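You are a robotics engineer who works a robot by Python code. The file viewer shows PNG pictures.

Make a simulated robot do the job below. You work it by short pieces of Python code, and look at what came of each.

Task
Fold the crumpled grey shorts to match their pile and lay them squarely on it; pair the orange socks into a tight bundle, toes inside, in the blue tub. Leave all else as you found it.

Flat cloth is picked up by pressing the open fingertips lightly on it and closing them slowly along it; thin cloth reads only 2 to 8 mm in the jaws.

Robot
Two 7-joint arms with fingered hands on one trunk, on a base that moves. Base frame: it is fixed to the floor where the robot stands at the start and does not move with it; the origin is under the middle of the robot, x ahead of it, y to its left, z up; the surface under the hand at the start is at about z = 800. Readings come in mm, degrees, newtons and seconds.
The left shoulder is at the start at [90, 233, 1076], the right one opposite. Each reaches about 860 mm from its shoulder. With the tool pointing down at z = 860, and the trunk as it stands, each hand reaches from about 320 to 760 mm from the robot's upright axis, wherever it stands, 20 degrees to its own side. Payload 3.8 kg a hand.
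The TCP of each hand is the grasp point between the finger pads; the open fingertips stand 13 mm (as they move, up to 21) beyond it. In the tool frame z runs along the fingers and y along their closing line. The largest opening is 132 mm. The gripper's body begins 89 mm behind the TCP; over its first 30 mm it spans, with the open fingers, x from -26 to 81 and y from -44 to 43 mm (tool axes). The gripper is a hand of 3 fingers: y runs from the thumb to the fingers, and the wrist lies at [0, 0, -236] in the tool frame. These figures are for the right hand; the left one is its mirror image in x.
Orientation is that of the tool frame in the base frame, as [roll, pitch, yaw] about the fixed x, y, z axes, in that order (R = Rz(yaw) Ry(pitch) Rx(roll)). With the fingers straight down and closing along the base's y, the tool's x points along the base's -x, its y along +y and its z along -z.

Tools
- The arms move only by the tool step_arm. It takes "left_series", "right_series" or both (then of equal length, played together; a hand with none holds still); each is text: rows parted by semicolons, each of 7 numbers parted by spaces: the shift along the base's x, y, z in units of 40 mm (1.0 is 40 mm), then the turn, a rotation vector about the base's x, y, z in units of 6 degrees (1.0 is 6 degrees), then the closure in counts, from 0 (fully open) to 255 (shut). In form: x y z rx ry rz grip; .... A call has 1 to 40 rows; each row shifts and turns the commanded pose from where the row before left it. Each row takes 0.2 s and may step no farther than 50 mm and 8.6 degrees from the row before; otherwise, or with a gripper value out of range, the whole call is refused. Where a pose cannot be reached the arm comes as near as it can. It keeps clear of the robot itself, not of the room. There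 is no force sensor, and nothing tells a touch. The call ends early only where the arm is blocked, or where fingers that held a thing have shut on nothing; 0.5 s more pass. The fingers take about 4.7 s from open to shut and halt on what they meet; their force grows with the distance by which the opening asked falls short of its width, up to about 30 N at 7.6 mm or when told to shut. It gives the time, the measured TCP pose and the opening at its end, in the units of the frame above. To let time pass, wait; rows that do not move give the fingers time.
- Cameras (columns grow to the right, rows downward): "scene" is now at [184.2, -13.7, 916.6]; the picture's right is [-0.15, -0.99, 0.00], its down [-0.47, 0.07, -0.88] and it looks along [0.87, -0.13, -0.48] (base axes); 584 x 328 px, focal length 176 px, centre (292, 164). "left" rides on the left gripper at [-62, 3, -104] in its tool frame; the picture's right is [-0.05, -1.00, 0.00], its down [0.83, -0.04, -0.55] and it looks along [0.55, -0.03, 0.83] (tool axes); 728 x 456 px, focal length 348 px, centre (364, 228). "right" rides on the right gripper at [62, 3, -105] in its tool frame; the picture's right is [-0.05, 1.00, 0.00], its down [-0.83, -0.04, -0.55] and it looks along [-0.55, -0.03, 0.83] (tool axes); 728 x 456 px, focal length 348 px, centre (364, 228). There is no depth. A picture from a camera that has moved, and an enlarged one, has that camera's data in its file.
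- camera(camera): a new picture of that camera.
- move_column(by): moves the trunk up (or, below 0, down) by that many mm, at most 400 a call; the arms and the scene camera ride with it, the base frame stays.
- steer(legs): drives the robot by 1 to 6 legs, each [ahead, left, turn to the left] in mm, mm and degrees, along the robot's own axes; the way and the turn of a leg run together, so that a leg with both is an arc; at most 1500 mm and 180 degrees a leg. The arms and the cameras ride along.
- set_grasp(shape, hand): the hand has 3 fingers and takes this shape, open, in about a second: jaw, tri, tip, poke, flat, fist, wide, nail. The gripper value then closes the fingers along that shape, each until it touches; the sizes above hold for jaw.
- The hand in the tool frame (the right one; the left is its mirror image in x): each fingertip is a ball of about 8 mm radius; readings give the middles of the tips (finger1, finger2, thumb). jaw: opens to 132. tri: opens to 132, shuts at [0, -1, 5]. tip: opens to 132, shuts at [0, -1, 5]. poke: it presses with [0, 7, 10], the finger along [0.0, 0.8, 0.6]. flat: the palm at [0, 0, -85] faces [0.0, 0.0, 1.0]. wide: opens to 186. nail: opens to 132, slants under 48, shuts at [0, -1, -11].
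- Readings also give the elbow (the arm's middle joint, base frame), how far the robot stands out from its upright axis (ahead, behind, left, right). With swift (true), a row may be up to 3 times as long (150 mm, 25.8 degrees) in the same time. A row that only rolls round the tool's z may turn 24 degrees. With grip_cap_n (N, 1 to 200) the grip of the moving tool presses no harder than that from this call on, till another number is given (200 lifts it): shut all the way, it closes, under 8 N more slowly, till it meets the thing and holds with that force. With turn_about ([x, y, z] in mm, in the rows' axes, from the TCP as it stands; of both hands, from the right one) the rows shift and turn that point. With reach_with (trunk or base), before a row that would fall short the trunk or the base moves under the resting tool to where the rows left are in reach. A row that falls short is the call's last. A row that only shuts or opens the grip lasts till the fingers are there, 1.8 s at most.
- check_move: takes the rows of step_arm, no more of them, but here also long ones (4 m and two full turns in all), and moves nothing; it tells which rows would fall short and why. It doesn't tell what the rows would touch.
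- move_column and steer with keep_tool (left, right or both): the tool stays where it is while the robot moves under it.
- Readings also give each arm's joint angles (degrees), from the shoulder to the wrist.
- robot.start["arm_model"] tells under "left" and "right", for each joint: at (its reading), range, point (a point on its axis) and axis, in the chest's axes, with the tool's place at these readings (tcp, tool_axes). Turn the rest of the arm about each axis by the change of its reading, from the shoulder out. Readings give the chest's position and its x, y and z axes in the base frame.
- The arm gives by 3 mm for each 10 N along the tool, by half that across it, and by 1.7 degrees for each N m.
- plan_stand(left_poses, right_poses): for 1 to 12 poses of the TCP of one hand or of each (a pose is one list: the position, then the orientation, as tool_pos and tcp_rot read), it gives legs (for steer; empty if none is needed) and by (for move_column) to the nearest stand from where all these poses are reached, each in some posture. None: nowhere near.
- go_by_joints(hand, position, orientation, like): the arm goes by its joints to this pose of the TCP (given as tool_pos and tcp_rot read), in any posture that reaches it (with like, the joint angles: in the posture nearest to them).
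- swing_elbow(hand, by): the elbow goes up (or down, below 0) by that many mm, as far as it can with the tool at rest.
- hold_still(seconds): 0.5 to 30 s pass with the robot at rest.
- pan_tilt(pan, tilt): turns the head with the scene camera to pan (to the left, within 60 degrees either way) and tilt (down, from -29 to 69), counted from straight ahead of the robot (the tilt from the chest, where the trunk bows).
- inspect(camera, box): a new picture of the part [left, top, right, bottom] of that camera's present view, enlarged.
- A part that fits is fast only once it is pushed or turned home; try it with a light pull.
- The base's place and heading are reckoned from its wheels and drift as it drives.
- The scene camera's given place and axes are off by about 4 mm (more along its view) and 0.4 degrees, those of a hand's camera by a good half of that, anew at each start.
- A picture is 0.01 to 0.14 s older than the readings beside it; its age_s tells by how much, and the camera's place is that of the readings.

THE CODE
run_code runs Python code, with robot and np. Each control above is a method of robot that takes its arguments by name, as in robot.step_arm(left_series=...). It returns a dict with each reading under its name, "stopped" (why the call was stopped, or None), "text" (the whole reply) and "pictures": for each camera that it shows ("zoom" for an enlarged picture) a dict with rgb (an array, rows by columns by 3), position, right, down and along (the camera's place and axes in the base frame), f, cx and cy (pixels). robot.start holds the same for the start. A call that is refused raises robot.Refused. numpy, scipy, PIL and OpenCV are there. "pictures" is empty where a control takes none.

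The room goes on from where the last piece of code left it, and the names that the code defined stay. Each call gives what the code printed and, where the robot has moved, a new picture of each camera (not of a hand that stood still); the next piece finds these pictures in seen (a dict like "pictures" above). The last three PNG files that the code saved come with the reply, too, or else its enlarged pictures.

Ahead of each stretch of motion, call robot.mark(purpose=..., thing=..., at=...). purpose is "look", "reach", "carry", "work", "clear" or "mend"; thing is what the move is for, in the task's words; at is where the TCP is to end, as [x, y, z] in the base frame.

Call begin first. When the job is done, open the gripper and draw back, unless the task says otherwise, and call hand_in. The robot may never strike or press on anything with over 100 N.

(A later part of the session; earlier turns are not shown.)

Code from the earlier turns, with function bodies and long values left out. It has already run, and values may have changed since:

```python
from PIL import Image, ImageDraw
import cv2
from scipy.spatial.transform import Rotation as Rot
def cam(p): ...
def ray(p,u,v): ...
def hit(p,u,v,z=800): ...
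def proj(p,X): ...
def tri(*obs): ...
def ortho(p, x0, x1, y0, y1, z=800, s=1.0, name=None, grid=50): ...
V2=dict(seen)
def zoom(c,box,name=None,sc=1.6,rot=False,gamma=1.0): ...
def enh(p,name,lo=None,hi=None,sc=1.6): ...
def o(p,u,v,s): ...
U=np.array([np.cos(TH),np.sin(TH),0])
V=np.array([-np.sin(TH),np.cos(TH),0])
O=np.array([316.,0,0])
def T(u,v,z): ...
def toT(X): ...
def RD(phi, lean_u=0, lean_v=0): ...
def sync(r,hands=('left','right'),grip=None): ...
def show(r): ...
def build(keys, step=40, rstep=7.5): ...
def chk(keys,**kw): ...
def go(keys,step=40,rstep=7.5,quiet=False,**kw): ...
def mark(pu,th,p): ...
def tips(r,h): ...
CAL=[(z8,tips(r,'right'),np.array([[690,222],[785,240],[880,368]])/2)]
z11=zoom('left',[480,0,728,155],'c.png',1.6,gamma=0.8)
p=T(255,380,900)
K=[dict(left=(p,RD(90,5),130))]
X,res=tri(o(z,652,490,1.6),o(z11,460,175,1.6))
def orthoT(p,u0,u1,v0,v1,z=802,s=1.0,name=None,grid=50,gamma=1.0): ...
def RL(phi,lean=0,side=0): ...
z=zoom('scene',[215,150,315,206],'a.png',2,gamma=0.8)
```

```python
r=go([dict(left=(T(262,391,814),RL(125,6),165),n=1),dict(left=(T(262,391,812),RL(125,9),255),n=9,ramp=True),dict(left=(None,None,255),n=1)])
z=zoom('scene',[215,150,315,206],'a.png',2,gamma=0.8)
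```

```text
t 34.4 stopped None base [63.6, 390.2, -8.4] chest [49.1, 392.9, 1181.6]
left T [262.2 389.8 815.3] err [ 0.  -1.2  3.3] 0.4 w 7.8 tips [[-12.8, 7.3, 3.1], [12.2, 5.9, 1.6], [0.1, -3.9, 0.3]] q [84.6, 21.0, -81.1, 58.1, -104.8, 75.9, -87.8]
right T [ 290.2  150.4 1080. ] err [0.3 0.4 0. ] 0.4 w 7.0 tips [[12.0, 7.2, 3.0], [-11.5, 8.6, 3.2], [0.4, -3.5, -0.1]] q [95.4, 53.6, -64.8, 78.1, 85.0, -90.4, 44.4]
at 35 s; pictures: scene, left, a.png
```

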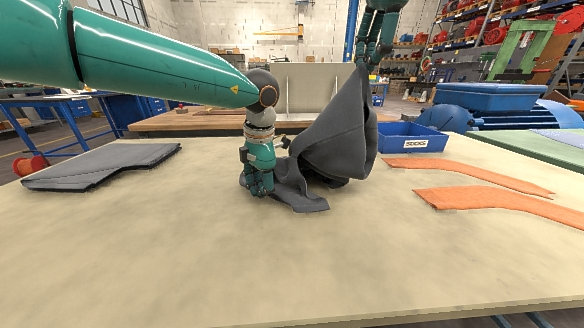

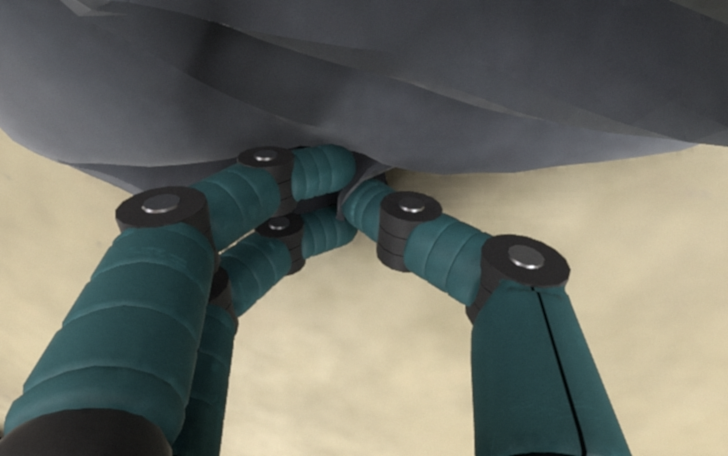

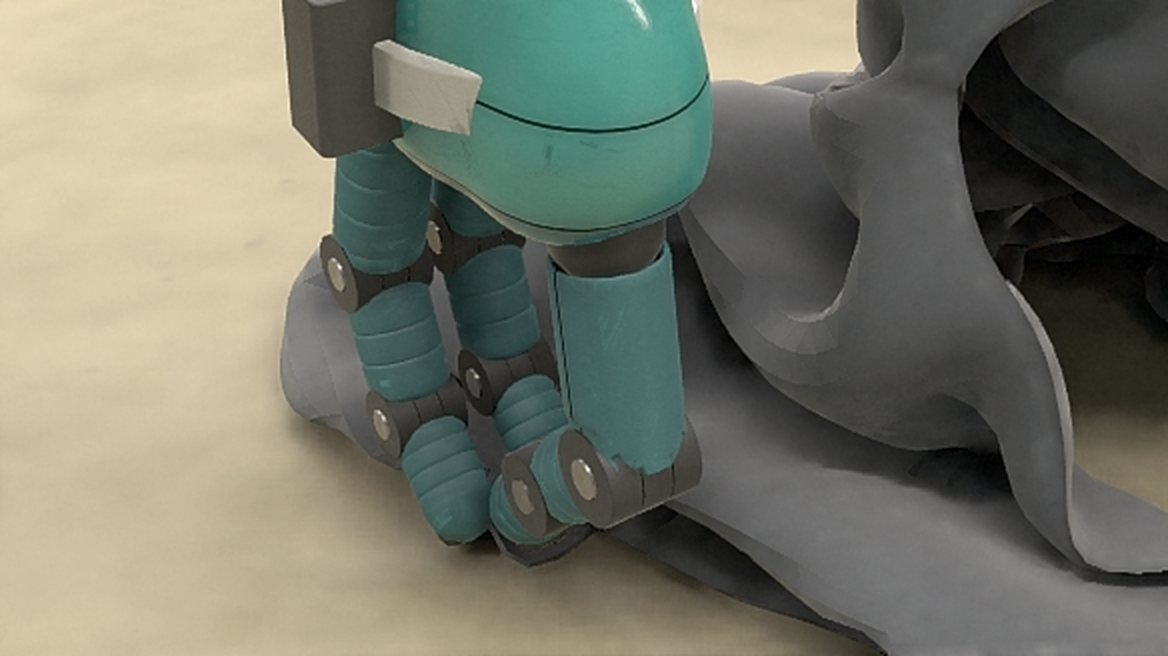

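```python
K=[dict(left=(T(258,420,860),None,255),right=(None,None,255),step=18),
   dict(left=(T(290,540,1080),RL(95,20),255),right=(T(300,140,1130),RL(90,22),255),step=28),
   dict(left=(T(330,590,1300),RL(90,45),255),right=(T(330,115,1300),RL(90,45),255),step=30)]
chk(K)
mark('work','grey shorts',T(330,590,1300))
r=go(K)
z=zoom('scene',[100,0,480,250],'a.png',2,gamma=0.7)
```

```text
22 rows: every row is in reach
left fingertips at the last pose, as now bent (base frame): [[731.0, 524.0, 1304.0], [732.0, 548.0, 1304.0], [722.0, 537.0, 1298.0]]
right fingertips at the last pose, as now bent (base frame): [[667.0, 79.0, 1302.0], [665.0, 55.0, 1303.0], [656.0, 68.0, 1297.0]]
t 39.4 stopped None base [63.6, 390.2, -8.4] chest [49.9, 393.0, 1181.1]
left T [ 329.6  589.8 1300. ] err [-0.4 -0.1  0. ] 0.1 w 5.1 tips [[-12.8, 7.3, 3.1], [11.6, 5.8, 3.3], [0.1, -3.9, 0.3]] q [111.5, 64.6, -64.1, 80.7, -102.5, 82.5, -138.0]
right T [ 330.5  116.4 1299. ] err [ 0.7  1.3 -1. ] 0.3 w 7.0 tips [[12.0, 7.2, 3.0], [-11.6, 7.9, 3.9], [0.4, -3.5, -0.1]] q [108.9, 62.1, -59.3, 79.8, 74.7, -84.6, 41.2]
at 40 s; pictures: scene, right, left, a.png
```

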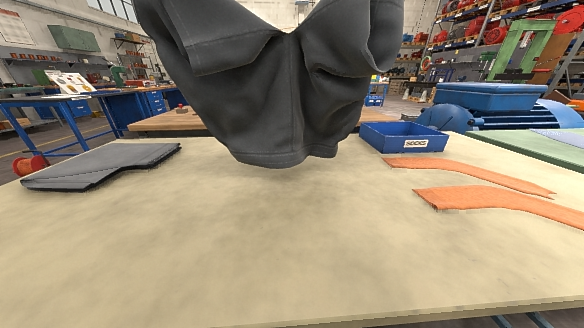

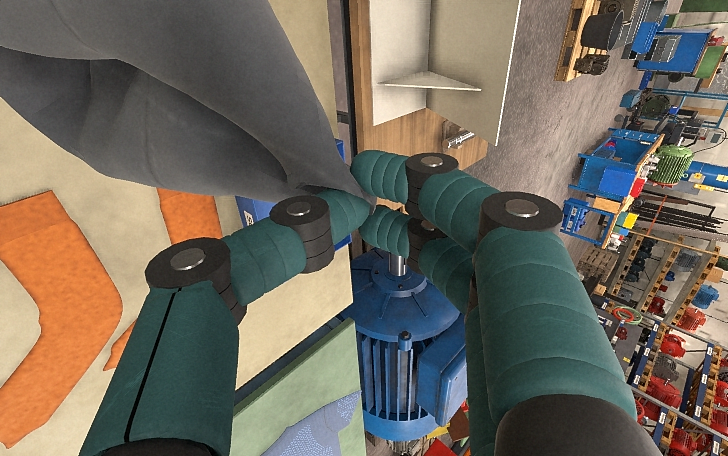

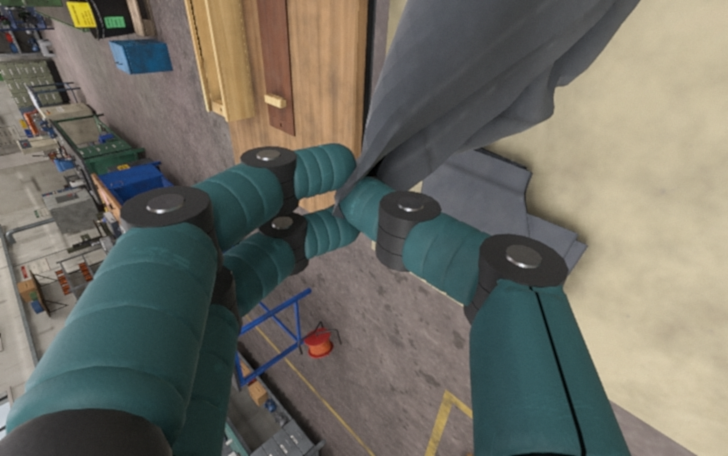

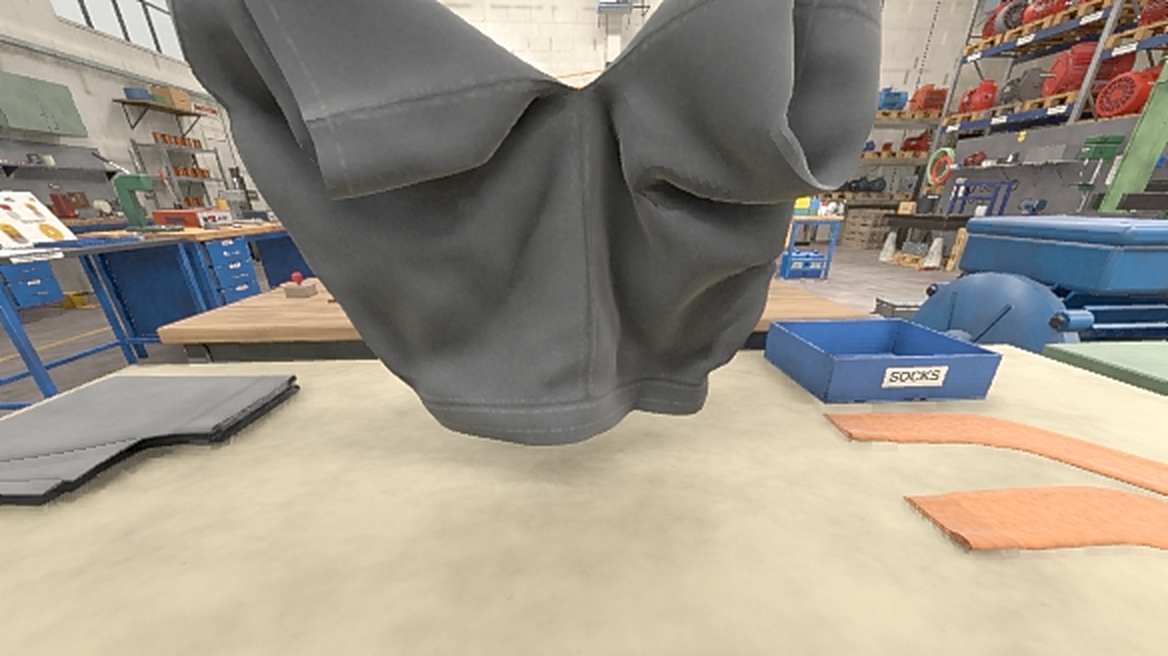

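```python
zh=zoom('scene',[200,20,400,175],'b.png',2,gamma=0.6)
def both(u,z,ln,vl=600,vr=120,g=255,**k): return dict(left=(T(u,vl,z),RL(90,ln),g),right=(T(u,vr,z),RL(90,ln),g),**k)
K=[both(120,1285,25),both(130,1255,25,step=20),both(200,1185,28,step=28),both(330,1030,38,step=30),both(440,885,45,step=30)]
chk(K)
mark('work','grey shorts',T(440,600,885))
r=go(K)
z=zoom('scene',[130,110,450,290],'a.png',2,gamma=0.7)
```

```text
26 rows: every row is in reach
left fingertips at the last pose, as now bent (base frame): [[842.0, 519.0, 890.0], [843.0, 543.0, 888.0], [833.0, 532.0, 883.0]]
right fingertips at the last pose, as now bent (base frame): [[778.0, 69.0, 888.0], [776.0, 45.0, 888.0], [766.0, 58.0, 882.0]]
t 48.4 stopped None base [63.6, 390.2, -8.4] chest [49.9, 393.0, 1181.1]
left T [440.2 599.1 886.4] err [ 0.  -0.9  1.4] 0.2 w 5.0 tips [[-12.8, 7.3, 3.1], [11.6, 5.8, 3.3], [0.1, -3.9, 0.3]] q [77.5, 44.9, -77.2, 60.3, -127.4, 40.0, -128.1]
right T [440.3 120.6 885.7] err [0.4 0.6 0.7] 0.3 w 6.9 tips [[12.4, 5.5, 3.0], [-11.6, 7.9, 3.9], [0.4, -3.5, -0.1]] q [76.8, 41.7, -73.9, 59.2, 49.8, -41.9, 51.2]
at 49 s; pictures: scene, right, left, b.png, a.png
```

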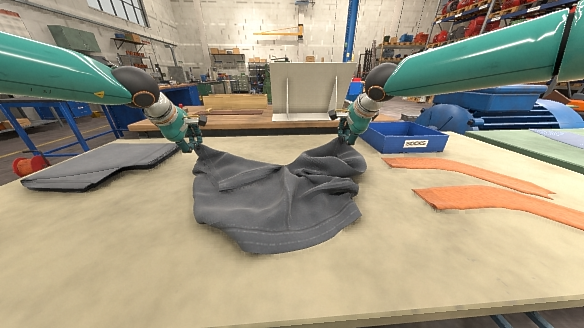

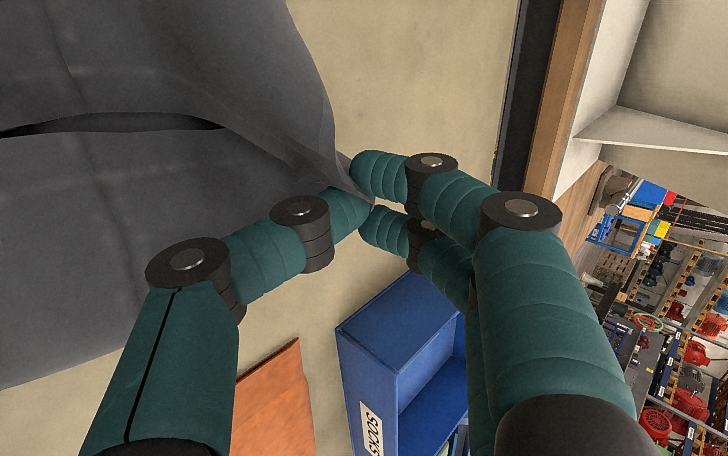

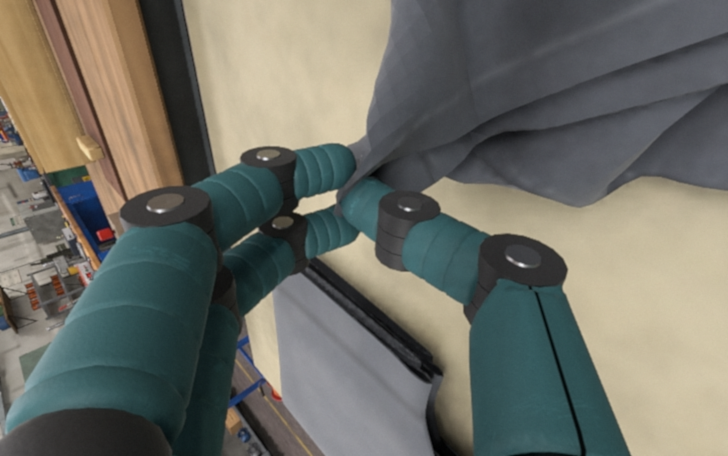

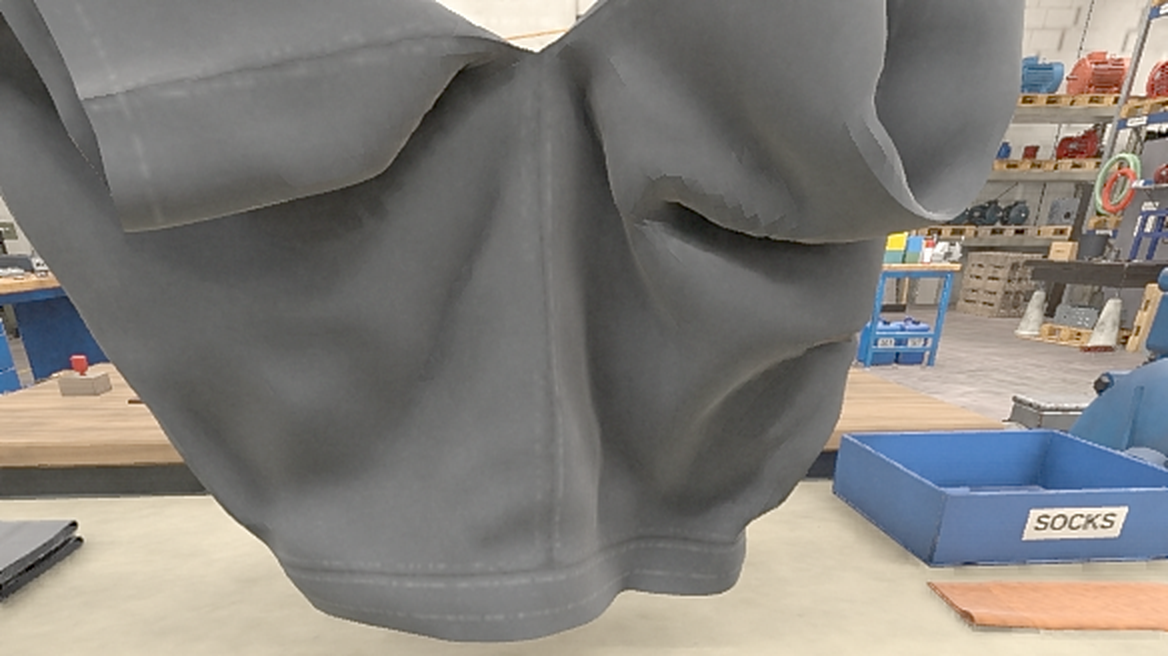

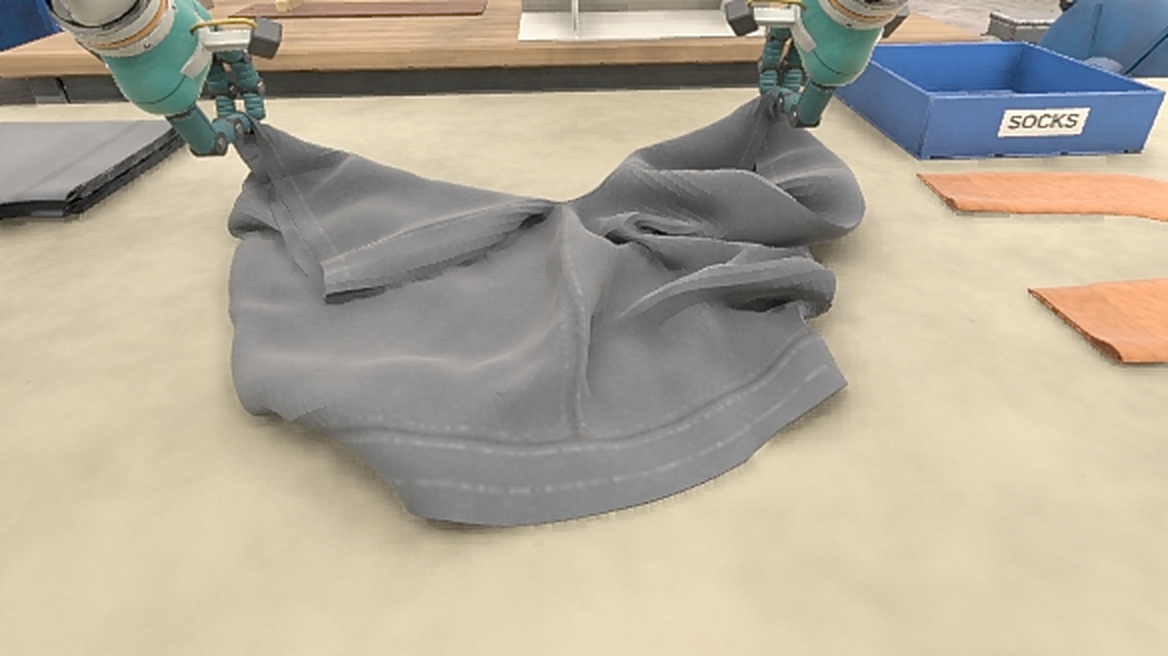

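```python
V5=dict(seen)
orthoT(z,50,450,100,620,z=808,s=2.0,name='a.png',gamma=0.7,grid=50)
zz=zoom('scene',[190,200,290,260],'b.png',2,gamma=0.6)
zz2=zoom('scene',[290,190,380,250],'c.png',2,gamma=0.6)
```

```text
at 49 s; pictures: a.png, b.png, c.png
```

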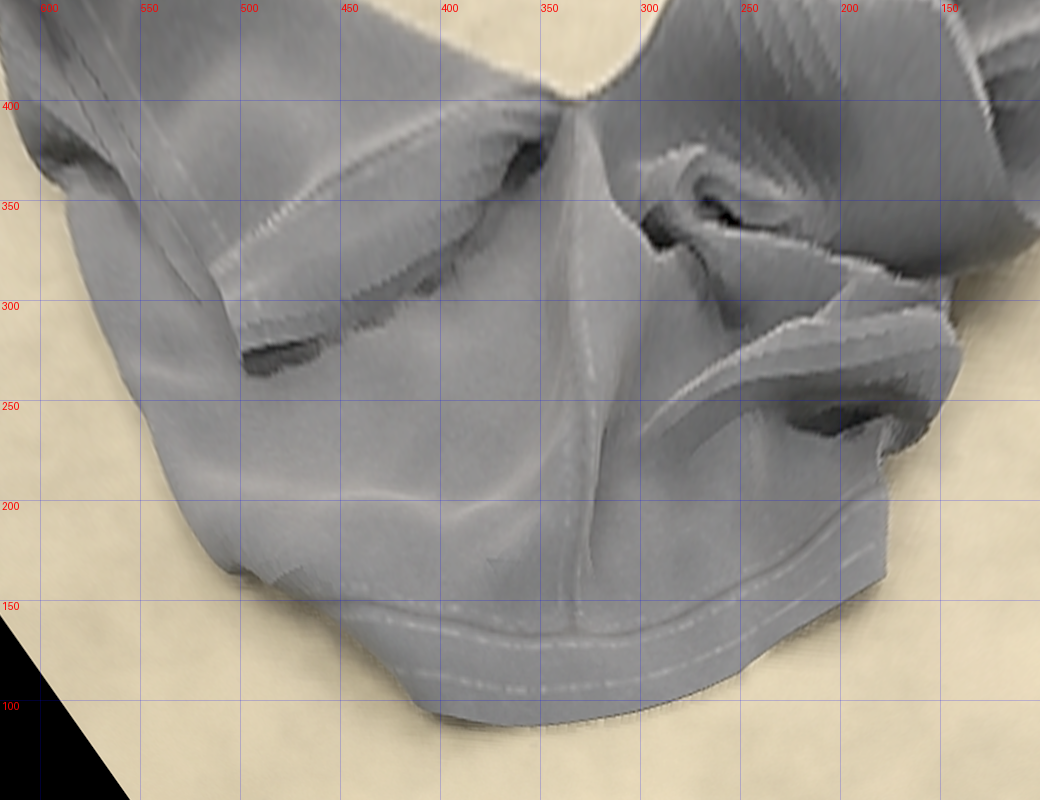

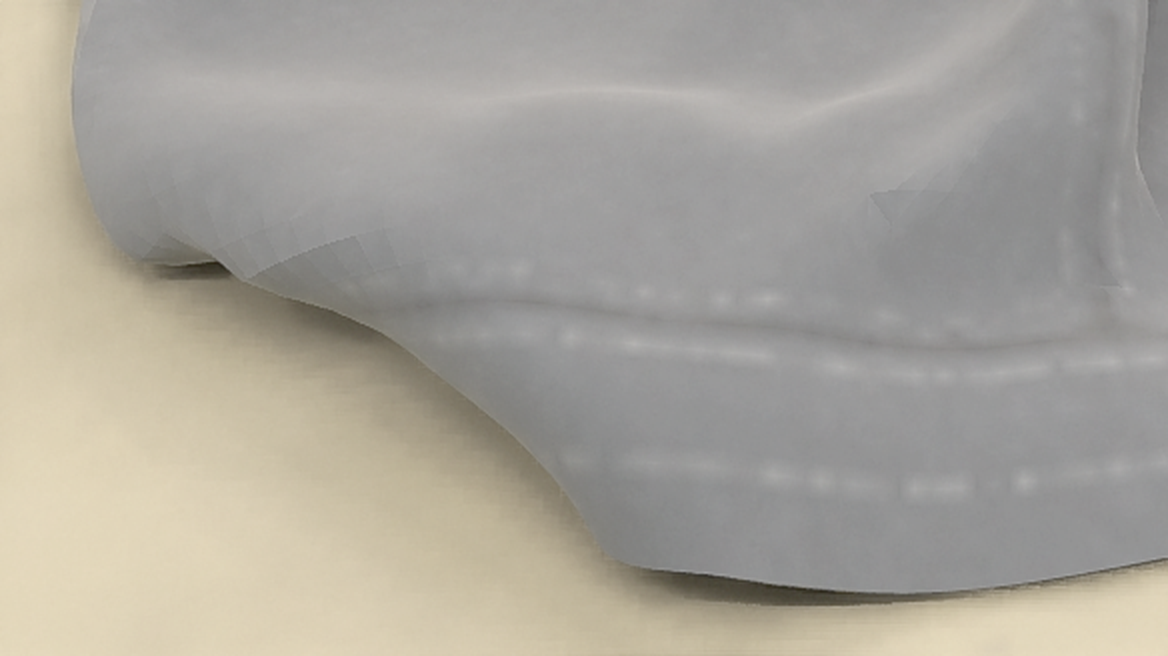

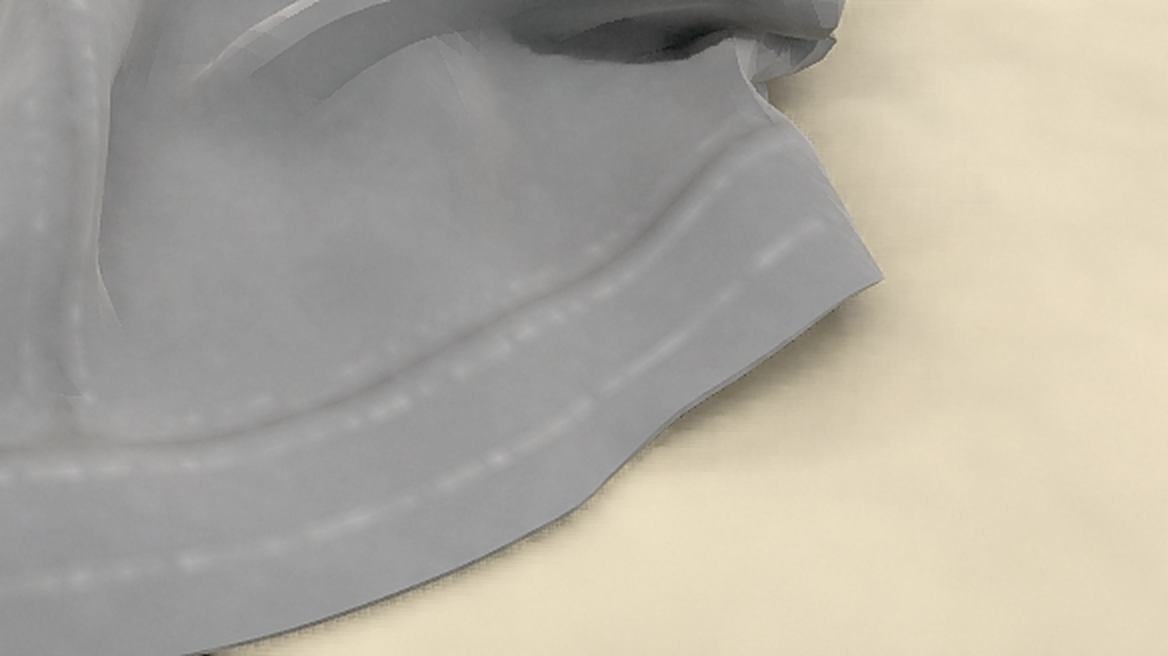

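```python
mark('reach','grey shorts',T(165,200,885))
K=[dict(right=(T(445,118,875),RL(90,35),170),n=3),dict(right=(T(450,115,885),RL(90,28),140),n=2),dict(right=(T(420,115,960),RL(95,20),140)),dict(right=(T(260,170,945),RL(105,10),140)),dict(right=(T(165,200,885),RL(108,5),140))]
r=go(K)
zr=zoom('right',[200,0,530,207],'a.png',1.6,gamma=0.7)
```

```text
t 52.7 stopped None base [63.6, 390.2, -8.4] chest [49.8, 392.8, 1181.2]
left T [439.9 599.7 886.7] err [-0.2 -0.3  1.7] 0.2 w 5.0 tips [[-12.8, 7.3, 3.1], [11.6, 5.8, 3.3], [0.1, -3.9, 0.3]] q [77.5, 45.0, -77.3, 60.4, -127.4, 40.0, -128.0]
right T [164.9 201.  883.3] err [ 0.1  1.  -1.7] 1.1 w 58.9 tips [[11.8, 37.4, 5.3], [-11.1, 37.4, 5.0], [0.3, -39.0, 4.0]] q [78.8, 53.3, -73.6, 102.8, 78.6, -78.6, 48.1]
at 53 s; pictures: scene, right, a.png
```

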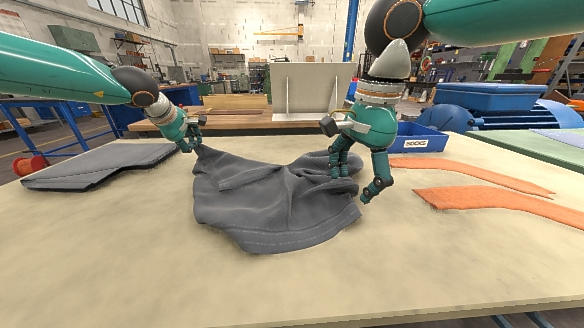

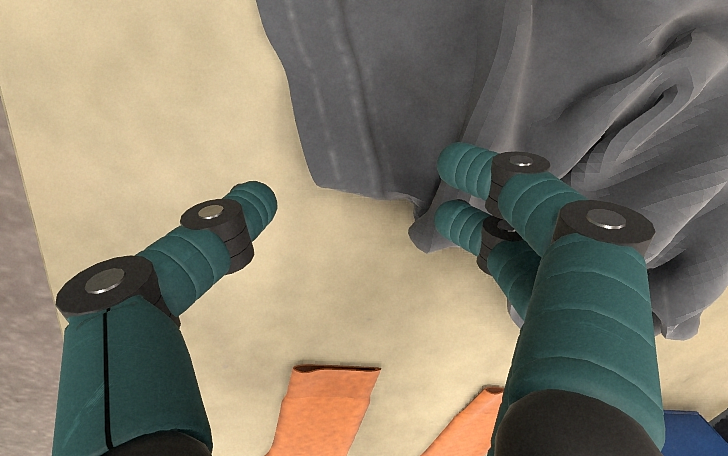

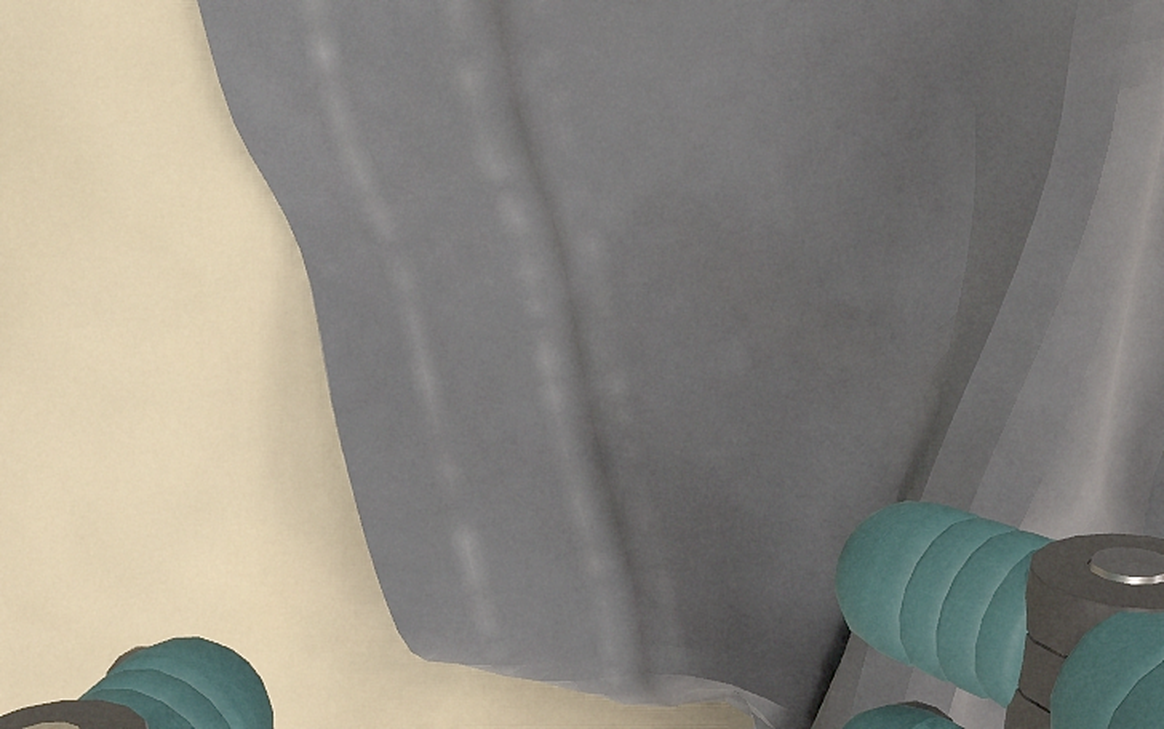

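```python
for a in [(420,657),(300,250),(200,0),(650,700)]: print(a,toT(hit(zr,a[0]/1.6,a[1]/1.6,808)).round(),toT(hit(zr,a[0]/1.6,a[1]/1.6,815)).round())
X,res=tri(o(zr,420,657,1.6),o(zz2,884,278,2));print(toT(X),res)
zc=zoom('scene',[310,150,410,215],'a.png',2,gamma=0.7)
print(proj(zc,tips(r,'right'))[0]*2)
zc2=zoom('scene',[160,120,230,160],'b.png',2,gamma=0.7)
print(proj(zc2,tips(r,'left'))[0]*2)
rc=dict(r)
```

```text
(420, 657) [154. 170. 808.] [154. 174. 815.]
(300, 250) [127. 226. 808.] [128. 227. 815.]
(200, 0) [112. 251. 808.] [113. 251. 815.]
(650, 700) [194. 171. 808.] [191. 174. 815.]
[154.01669091 178.27972101 816.1       ] [3.4 3.4]
[[373.8524008  271.03511991]
 [466.23361738 247.5070863 ]
 [693.40356021 504.63701625]]
[[694.58025549 298.15678124]
 [562.58952298 309.20554248]
 [612.03166794 346.82537926]]
at 53 s; pictures: a.png, b.png
```

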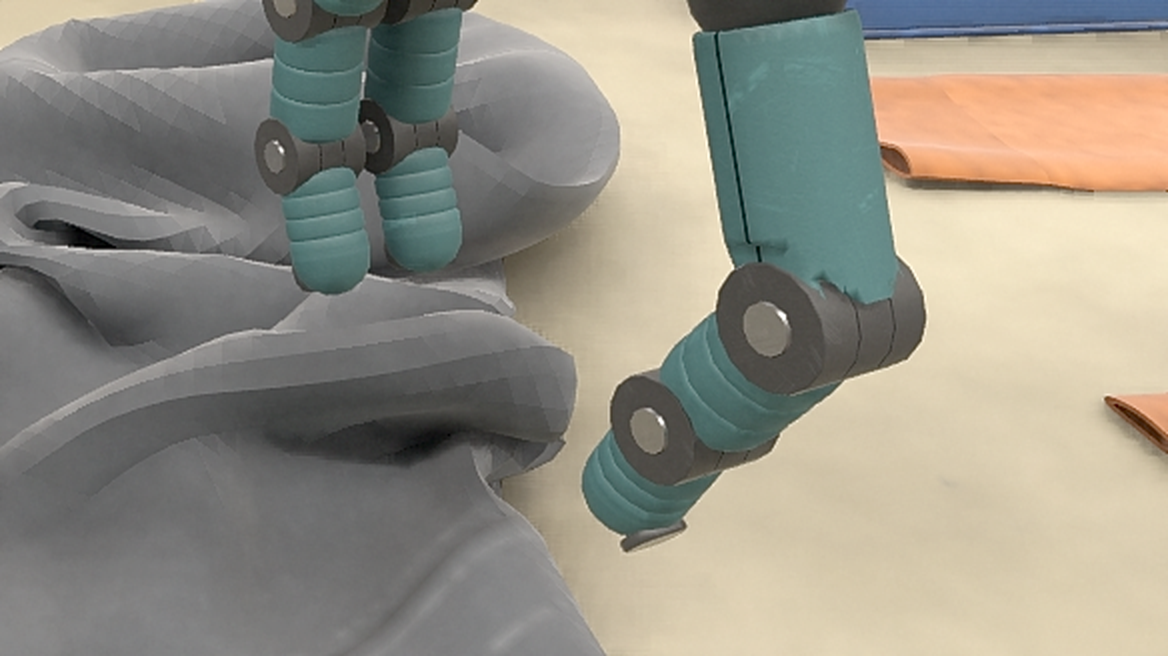

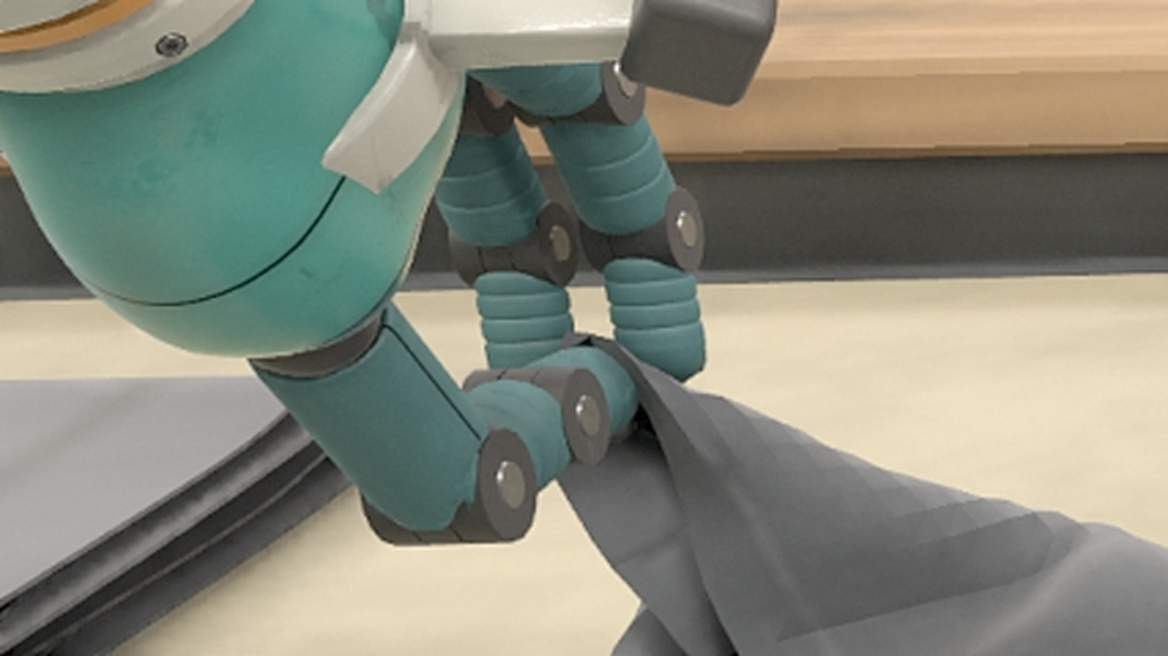

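```python
CAL+=[(zc,tips(rc,'right'),np.array([[332,255],[422,235],[635,485]])/2)]
CALL=[(zc2,tips(rc,'left')[:1],np.array([[660,342]])/2)]
mark('reach','grey shorts',T(159,202,811))
r=go([dict(right=(T(157,201,835),RL(112,5),140),step=25),dict(right=(T(159,202,812),None,140),n=3)])
r=go([dict(right=(T(159,202,808),RL(112,8),255),n=10,ramp=True),dict(right=(None,None,255),n=1)])
z=zoom('scene',[290,170,410,240],'a.png',2,gamma=0.7)
```

```text
t 54.2 stopped None base [63.6, 390.2, -8.4] chest [49.4, 393.1, 1181.3]
left T [439.9 599.9 887.1] err [-0.2 -0.1  2.1] 0.2 w 5.0 tips [[-12.8, 7.3, 3.1], [11.6, 5.8, 3.3], [0.1, -3.9, 0.3]] q [77.5, 44.9, -77.3, 60.3, -127.3, 40.0, -128.0]
right T [159.  203.7 812.7] err [0.2 1.7 0.7] 0.8 w 58.9 tips [[11.8, 37.4, 5.3], [-11.1, 37.4, 5.0], [0.3, -39.0, 4.0]] q [72.6, 49.6, -76.7, 99.1, 72.3, -72.9, 44.2]
t 56.9 stopped None base [63.6, 390.2, -8.4] chest [49.4, 393.0, 1181.2]
left T [439.6 599.8 886.3] err [-0.5 -0.1  1.3] 0.2 w 5.0 tips [[-12.8, 7.3, 3.1], [11.6, 5.8, 3.3], [0.1, -3.9, 0.3]] q [77.5, 44.9, -77.3, 60.3, -127.3, 40.0, -128.0]
right T [158.7 204.3 808.1] err [0.  2.3 0.1] 0.8 w 8.5 tips [[11.6, 6.1, 2.3], [-13.1, 5.7, 1.3], [0.0, -3.0, -1.2]] q [71.2, 50.7, -76.7, 101.5, 68.7, -70.6, 46.1]
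at 57 s; pictures: scene, right, a.png
```

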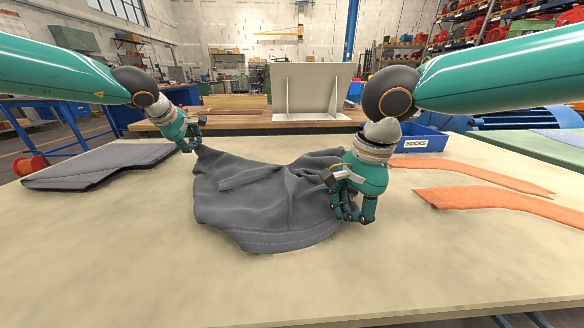

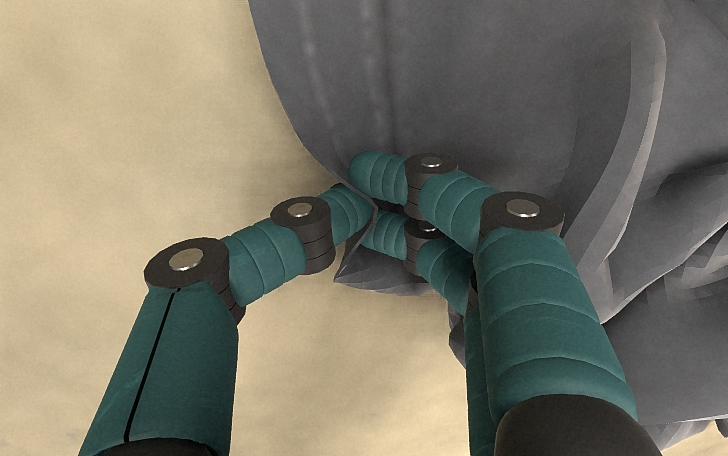

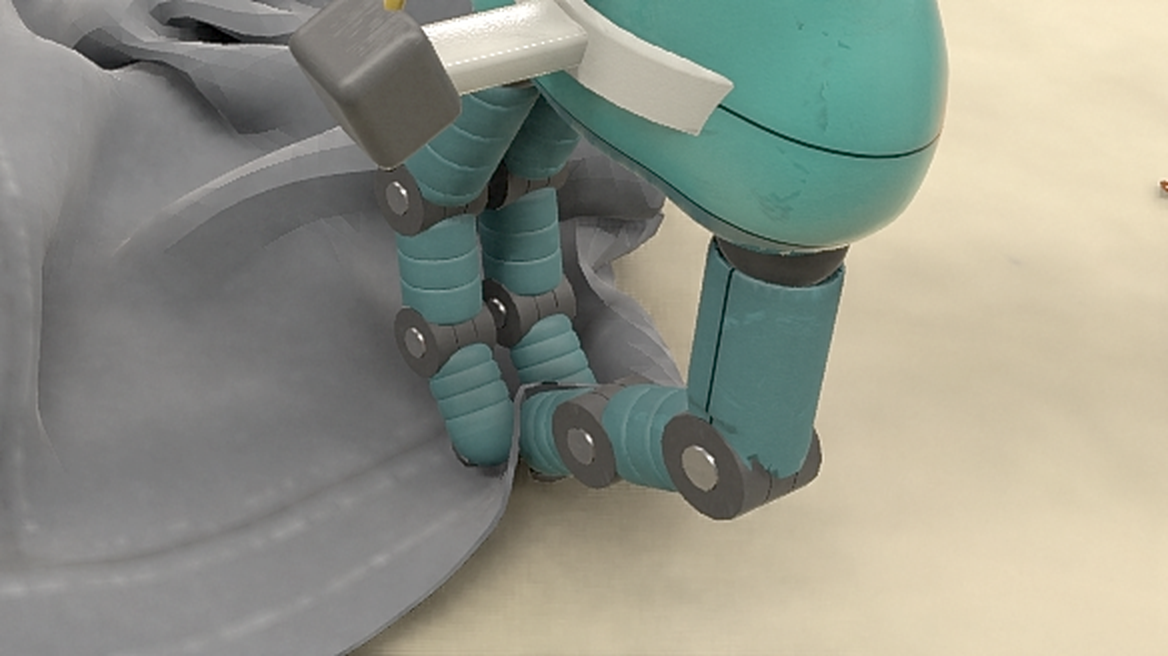

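```python
mark('work','grey shorts',T(175,660,1240))
K=[dict(left=(T(370,600,1020),RL(90,38),255),right=(T(159,202,816),None,255),step=32),dict(left=(T(260,625,1160),RL(90,32),255),step=32),dict(left=(T(175,660,1240),RL(90,28),255),step=25)]
r=go(K)
z=zoom('scene',[110,90,410,280],'a.png',2,gamma=0.7)
```

```text
t 60.6 stopped None base [63.5, 390.2, -8.4] chest [50.4, 392.8, 1180.7]
left T [ 174.7  659.4 1239.1] err [-0.3 -0.6 -0.9] 0.2 w 4.8 tips [[-12.8, 7.3, 3.1], [11.6, 5.8, 3.3], [0.3, -3.0, 0.2]] q [107.9, 86.9, -62.2, 105.0, -82.7, 93.4, -134.8]
right T [158.3 203.7 814.1] err [-0.5  1.8 -1.9] 0.7 w 5.8 tips [[11.6, 6.1, 2.3], [-11.8, 6.0, 2.5], [-0.7, -1.8, 0.5]] q [71.8, 51.3, -76.2, 102.3, 69.3, -71.3, 46.3]
at 61 s; pictures: scene, right, left, a.png
```

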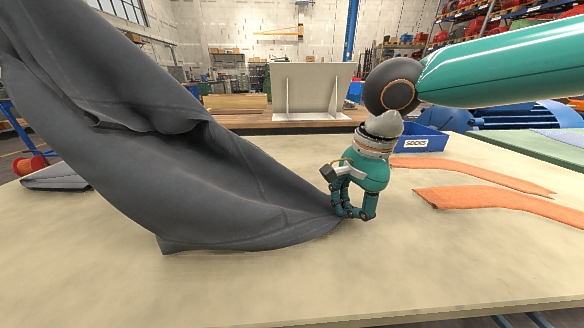

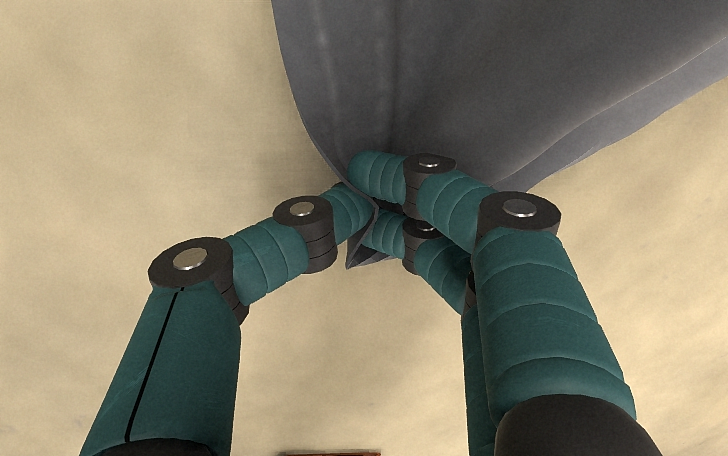

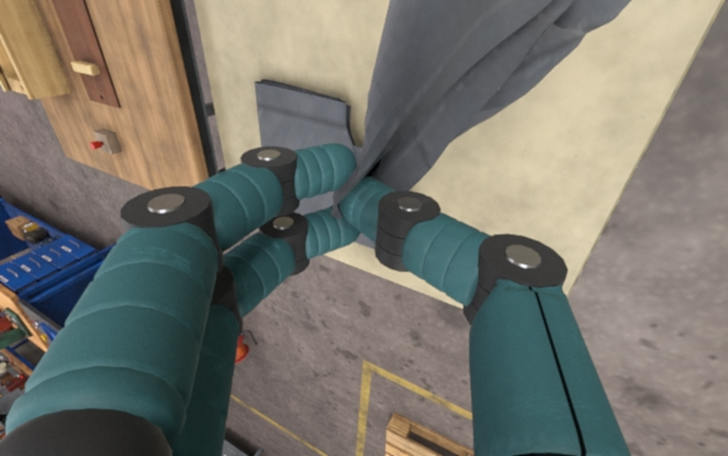

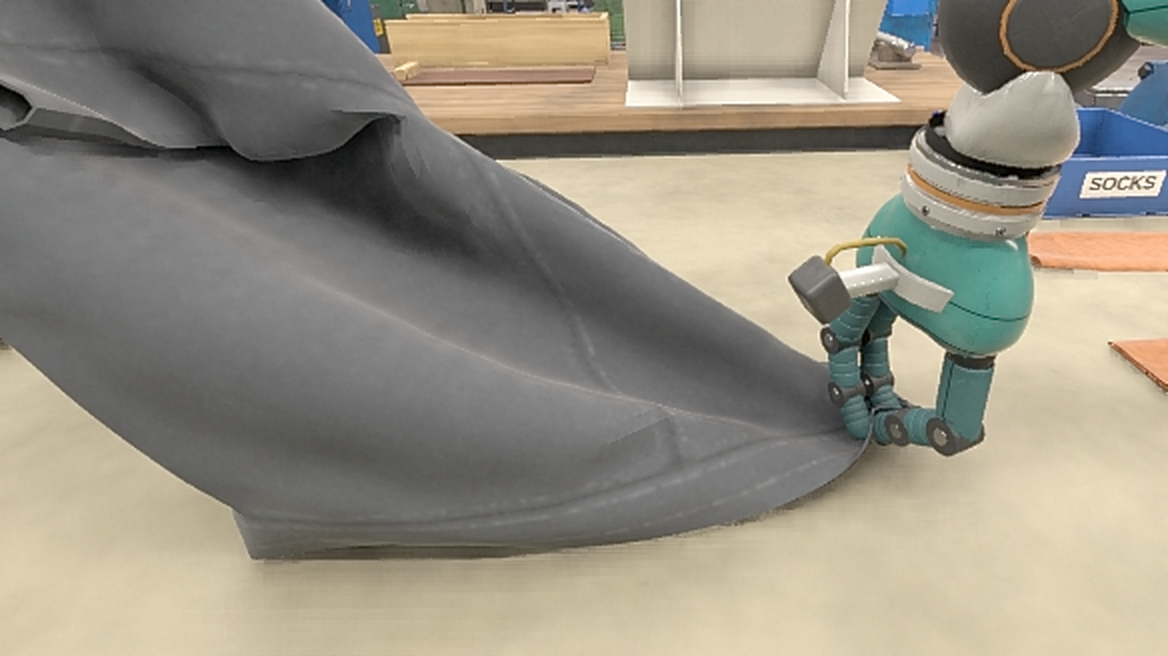

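```python
mark('work','grey shorts',T(455,620,900))
K=[dict(left=(T(260,660,1240),RL(90,33),255),step=25),dict(left=(T(350,655,1210),RL(90,40),255),step=25),dict(left=(T(440,640,1145),RL(90,48),255),step=25),dict(left=(T(470,630,1050),RL(90,52),255),step=28),dict(left=(T(465,620,890),RL(90,50),255),step=32)]
chk(K)
r=go(K)
z=zoom('scene',[110,110,410,280],'a.png',2,gamma=0.7)
```

```text
23 rows: every row is in reach
left fingertips at the last pose, as now bent (base frame): [[869.0, 535.0, 895.0], [870.0, 559.0, 893.0], [861.0, 548.0, 888.0]]
t 66.1 stopped None base [63.6, 390.2, -8.4] chest [50.3, 392.9, 1180.8]
left T [464.4 620.  891.1] err [-0.6  0.1  1.1] 0.4 w 4.8 tips [[-12.8, 7.3, 3.1], [11.6, 5.8, 3.3], [0.3, -3.0, 0.2]] q [75.6, 43.6, -74.4, 54.6, -131.9, 34.1, -129.4]
right T [159.2 203.9 814.7] err [ 0.4  1.8 -1.3] 0.7 w 5.6 tips [[11.6, 6.1, 2.3], [-11.8, 6.0, 2.5], [-0.7, -1.8, 0.5]] q [71.8, 51.2, -76.2, 102.2, 69.3, -71.3, 46.3]
at 66 s; pictures: scene, left, a.png
```

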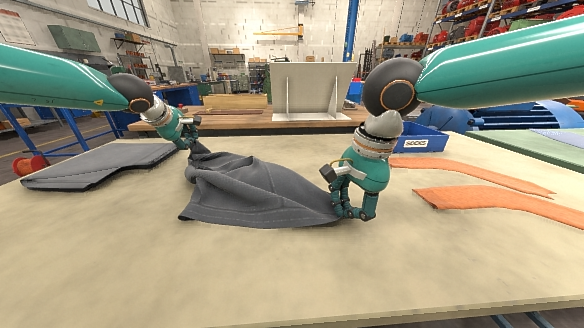

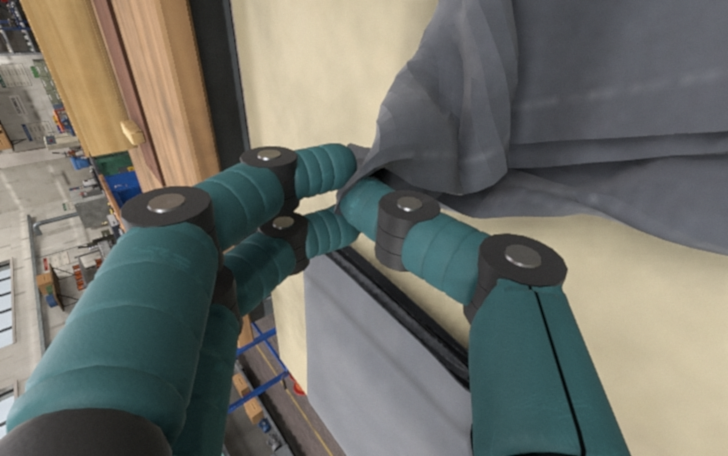

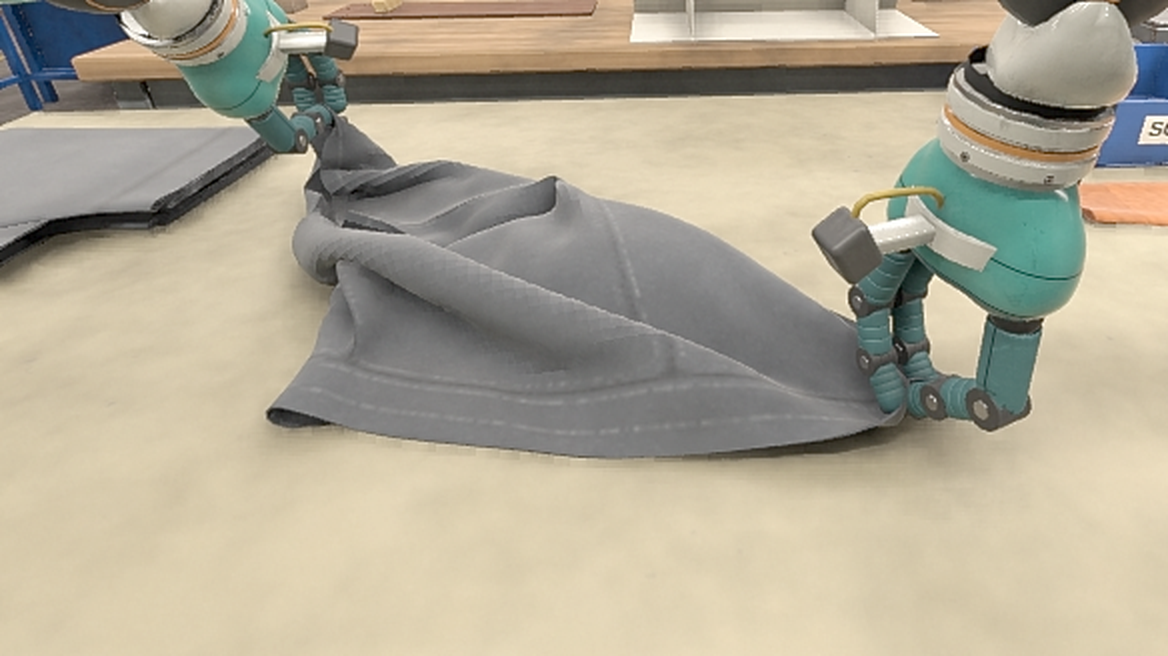

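```python
zs=z
c=toT(hit(z,268/2,413/2,810));print(c,toT(hit(z,450/2,447/2,806)))
mark('reach','grey shorts',T(c[0]+5,c[1]-35,885))
K=[dict(left=(T(465,618,875),RL(90,42),170),n=3),dict(left=(T(470,622,885),RL(90,36),140),n=2),dict(left=(T(440,625,960),RL(90,25),140)),dict(left=(T(270,550,945),RL(85,10),140)),dict(left=(T(c[0]+5,c[1]-35,885),RL(80,5),140))]
r=go(K)
zl=zoom('left',[200,50,530,257],'a.png',1.6,gamma=0.7)
```

```text
[182.84074069 553.96579142 810.        ] [155.68447364 454.02953925 806.        ]
t 70.0 stopped None base [63.6, 390.2, -8.4] chest [49.5, 392.9, 1181.5]
left T [186.8 518.2 885.9] err [-1.1 -0.6  0.9] 0.3 w 59.4 tips [[-12.0, 38.8, 4.7], [11.9, 37.9, 5.6], [0.4, -39.6, 4.2]] q [81.2, 54.3, -76.5, 97.7, -98.1, 77.4, -128.5]
right T [159.1 203.7 814.6] err [ 0.3  1.7 -1.4] 0.7 w 5.6 tips [[11.6, 6.1, 2.3], [-11.8, 6.0, 2.5], [-0.7, -1.8, 0.5]] q [71.6, 51.1, -76.3, 102.0, 69.3, -71.2, 46.1]
at 70 s; pictures: scene, left, a.png
```

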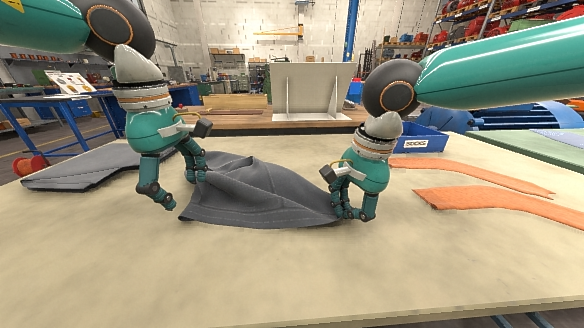

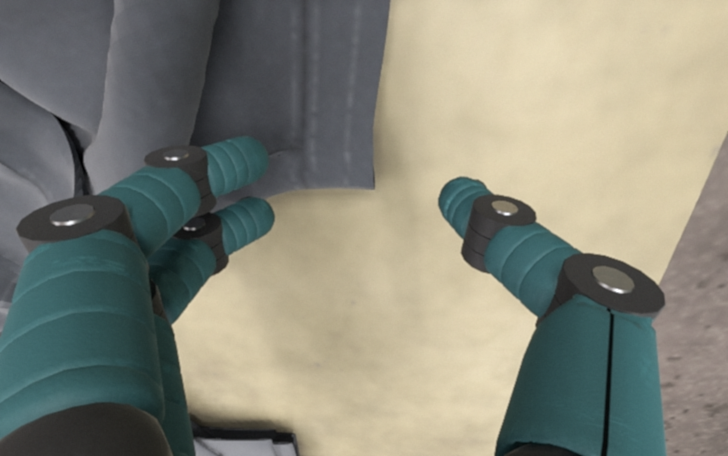

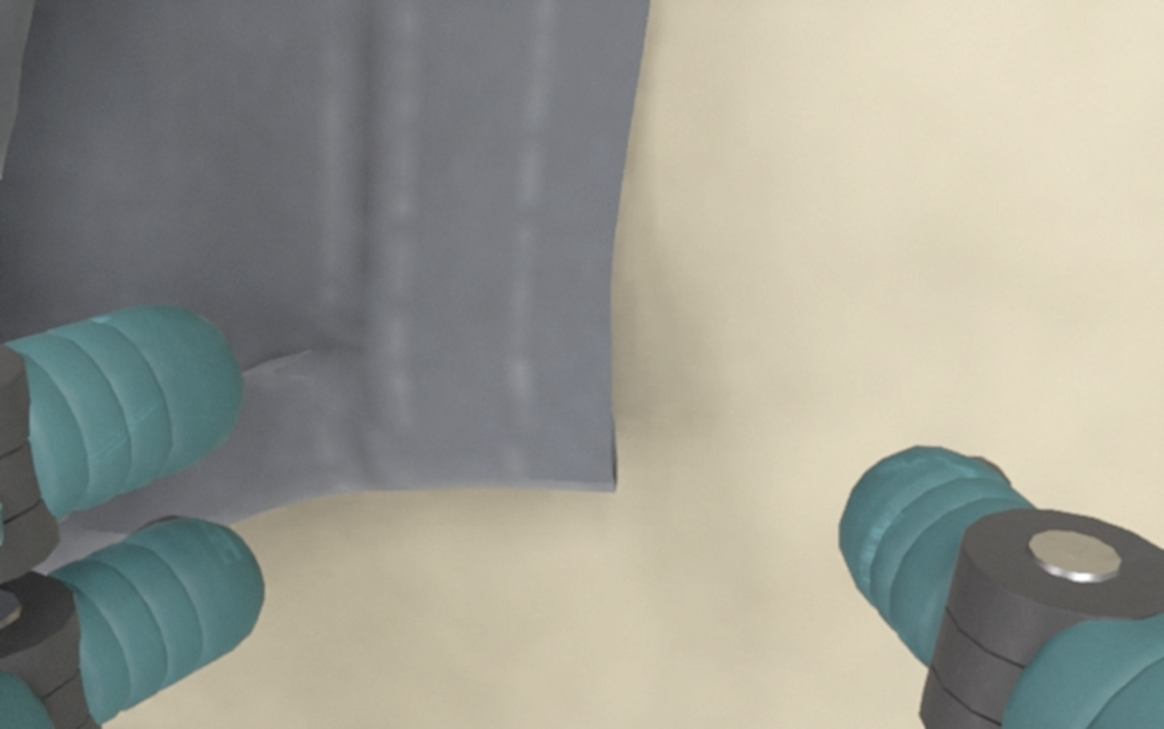

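```python
for a in [(615,490),(612,280),(648,0),(340,492)]: print(a,toT(hit(zl,a[0]/1.6,a[1]/1.6,810)).round(),toT(hit(zl,a[0]/1.6,a[1]/1.6,818)).round())
X,res=tri(o(zl,615,490,1.6),o(zs,268,413,2));print(toT(X),res)
print(proj(seen['left'],tips(r,'left'))[0])
zc=zoom('scene',[125,150,235,215],'a.png',2,gamma=0.7)
print(proj(zc,tips(r,'left'))[0]*2);rc=dict(r)
```

```text
(615, 490) [190. 548. 810.] [189. 544. 818.]
(612, 280) [187. 513. 810.] [186. 511. 818.]
(648, 0) [178. 477. 810.] [178. 476. 818.]
(340, 492) [237. 545. 810.] [234. 541. 818.]
[190.39060708 555.77083113 802.6       ] [3.5 3.5]
[[249.99531841 168.56053673]
 [260.98092812 225.65775499]
 [469.3914271  211.08441239]]
[[834.16159906 249.22318256]
 [722.37684723 248.98978689]
 [521.60257881 513.13119209]]
at 70 s; pictures: a.png
```

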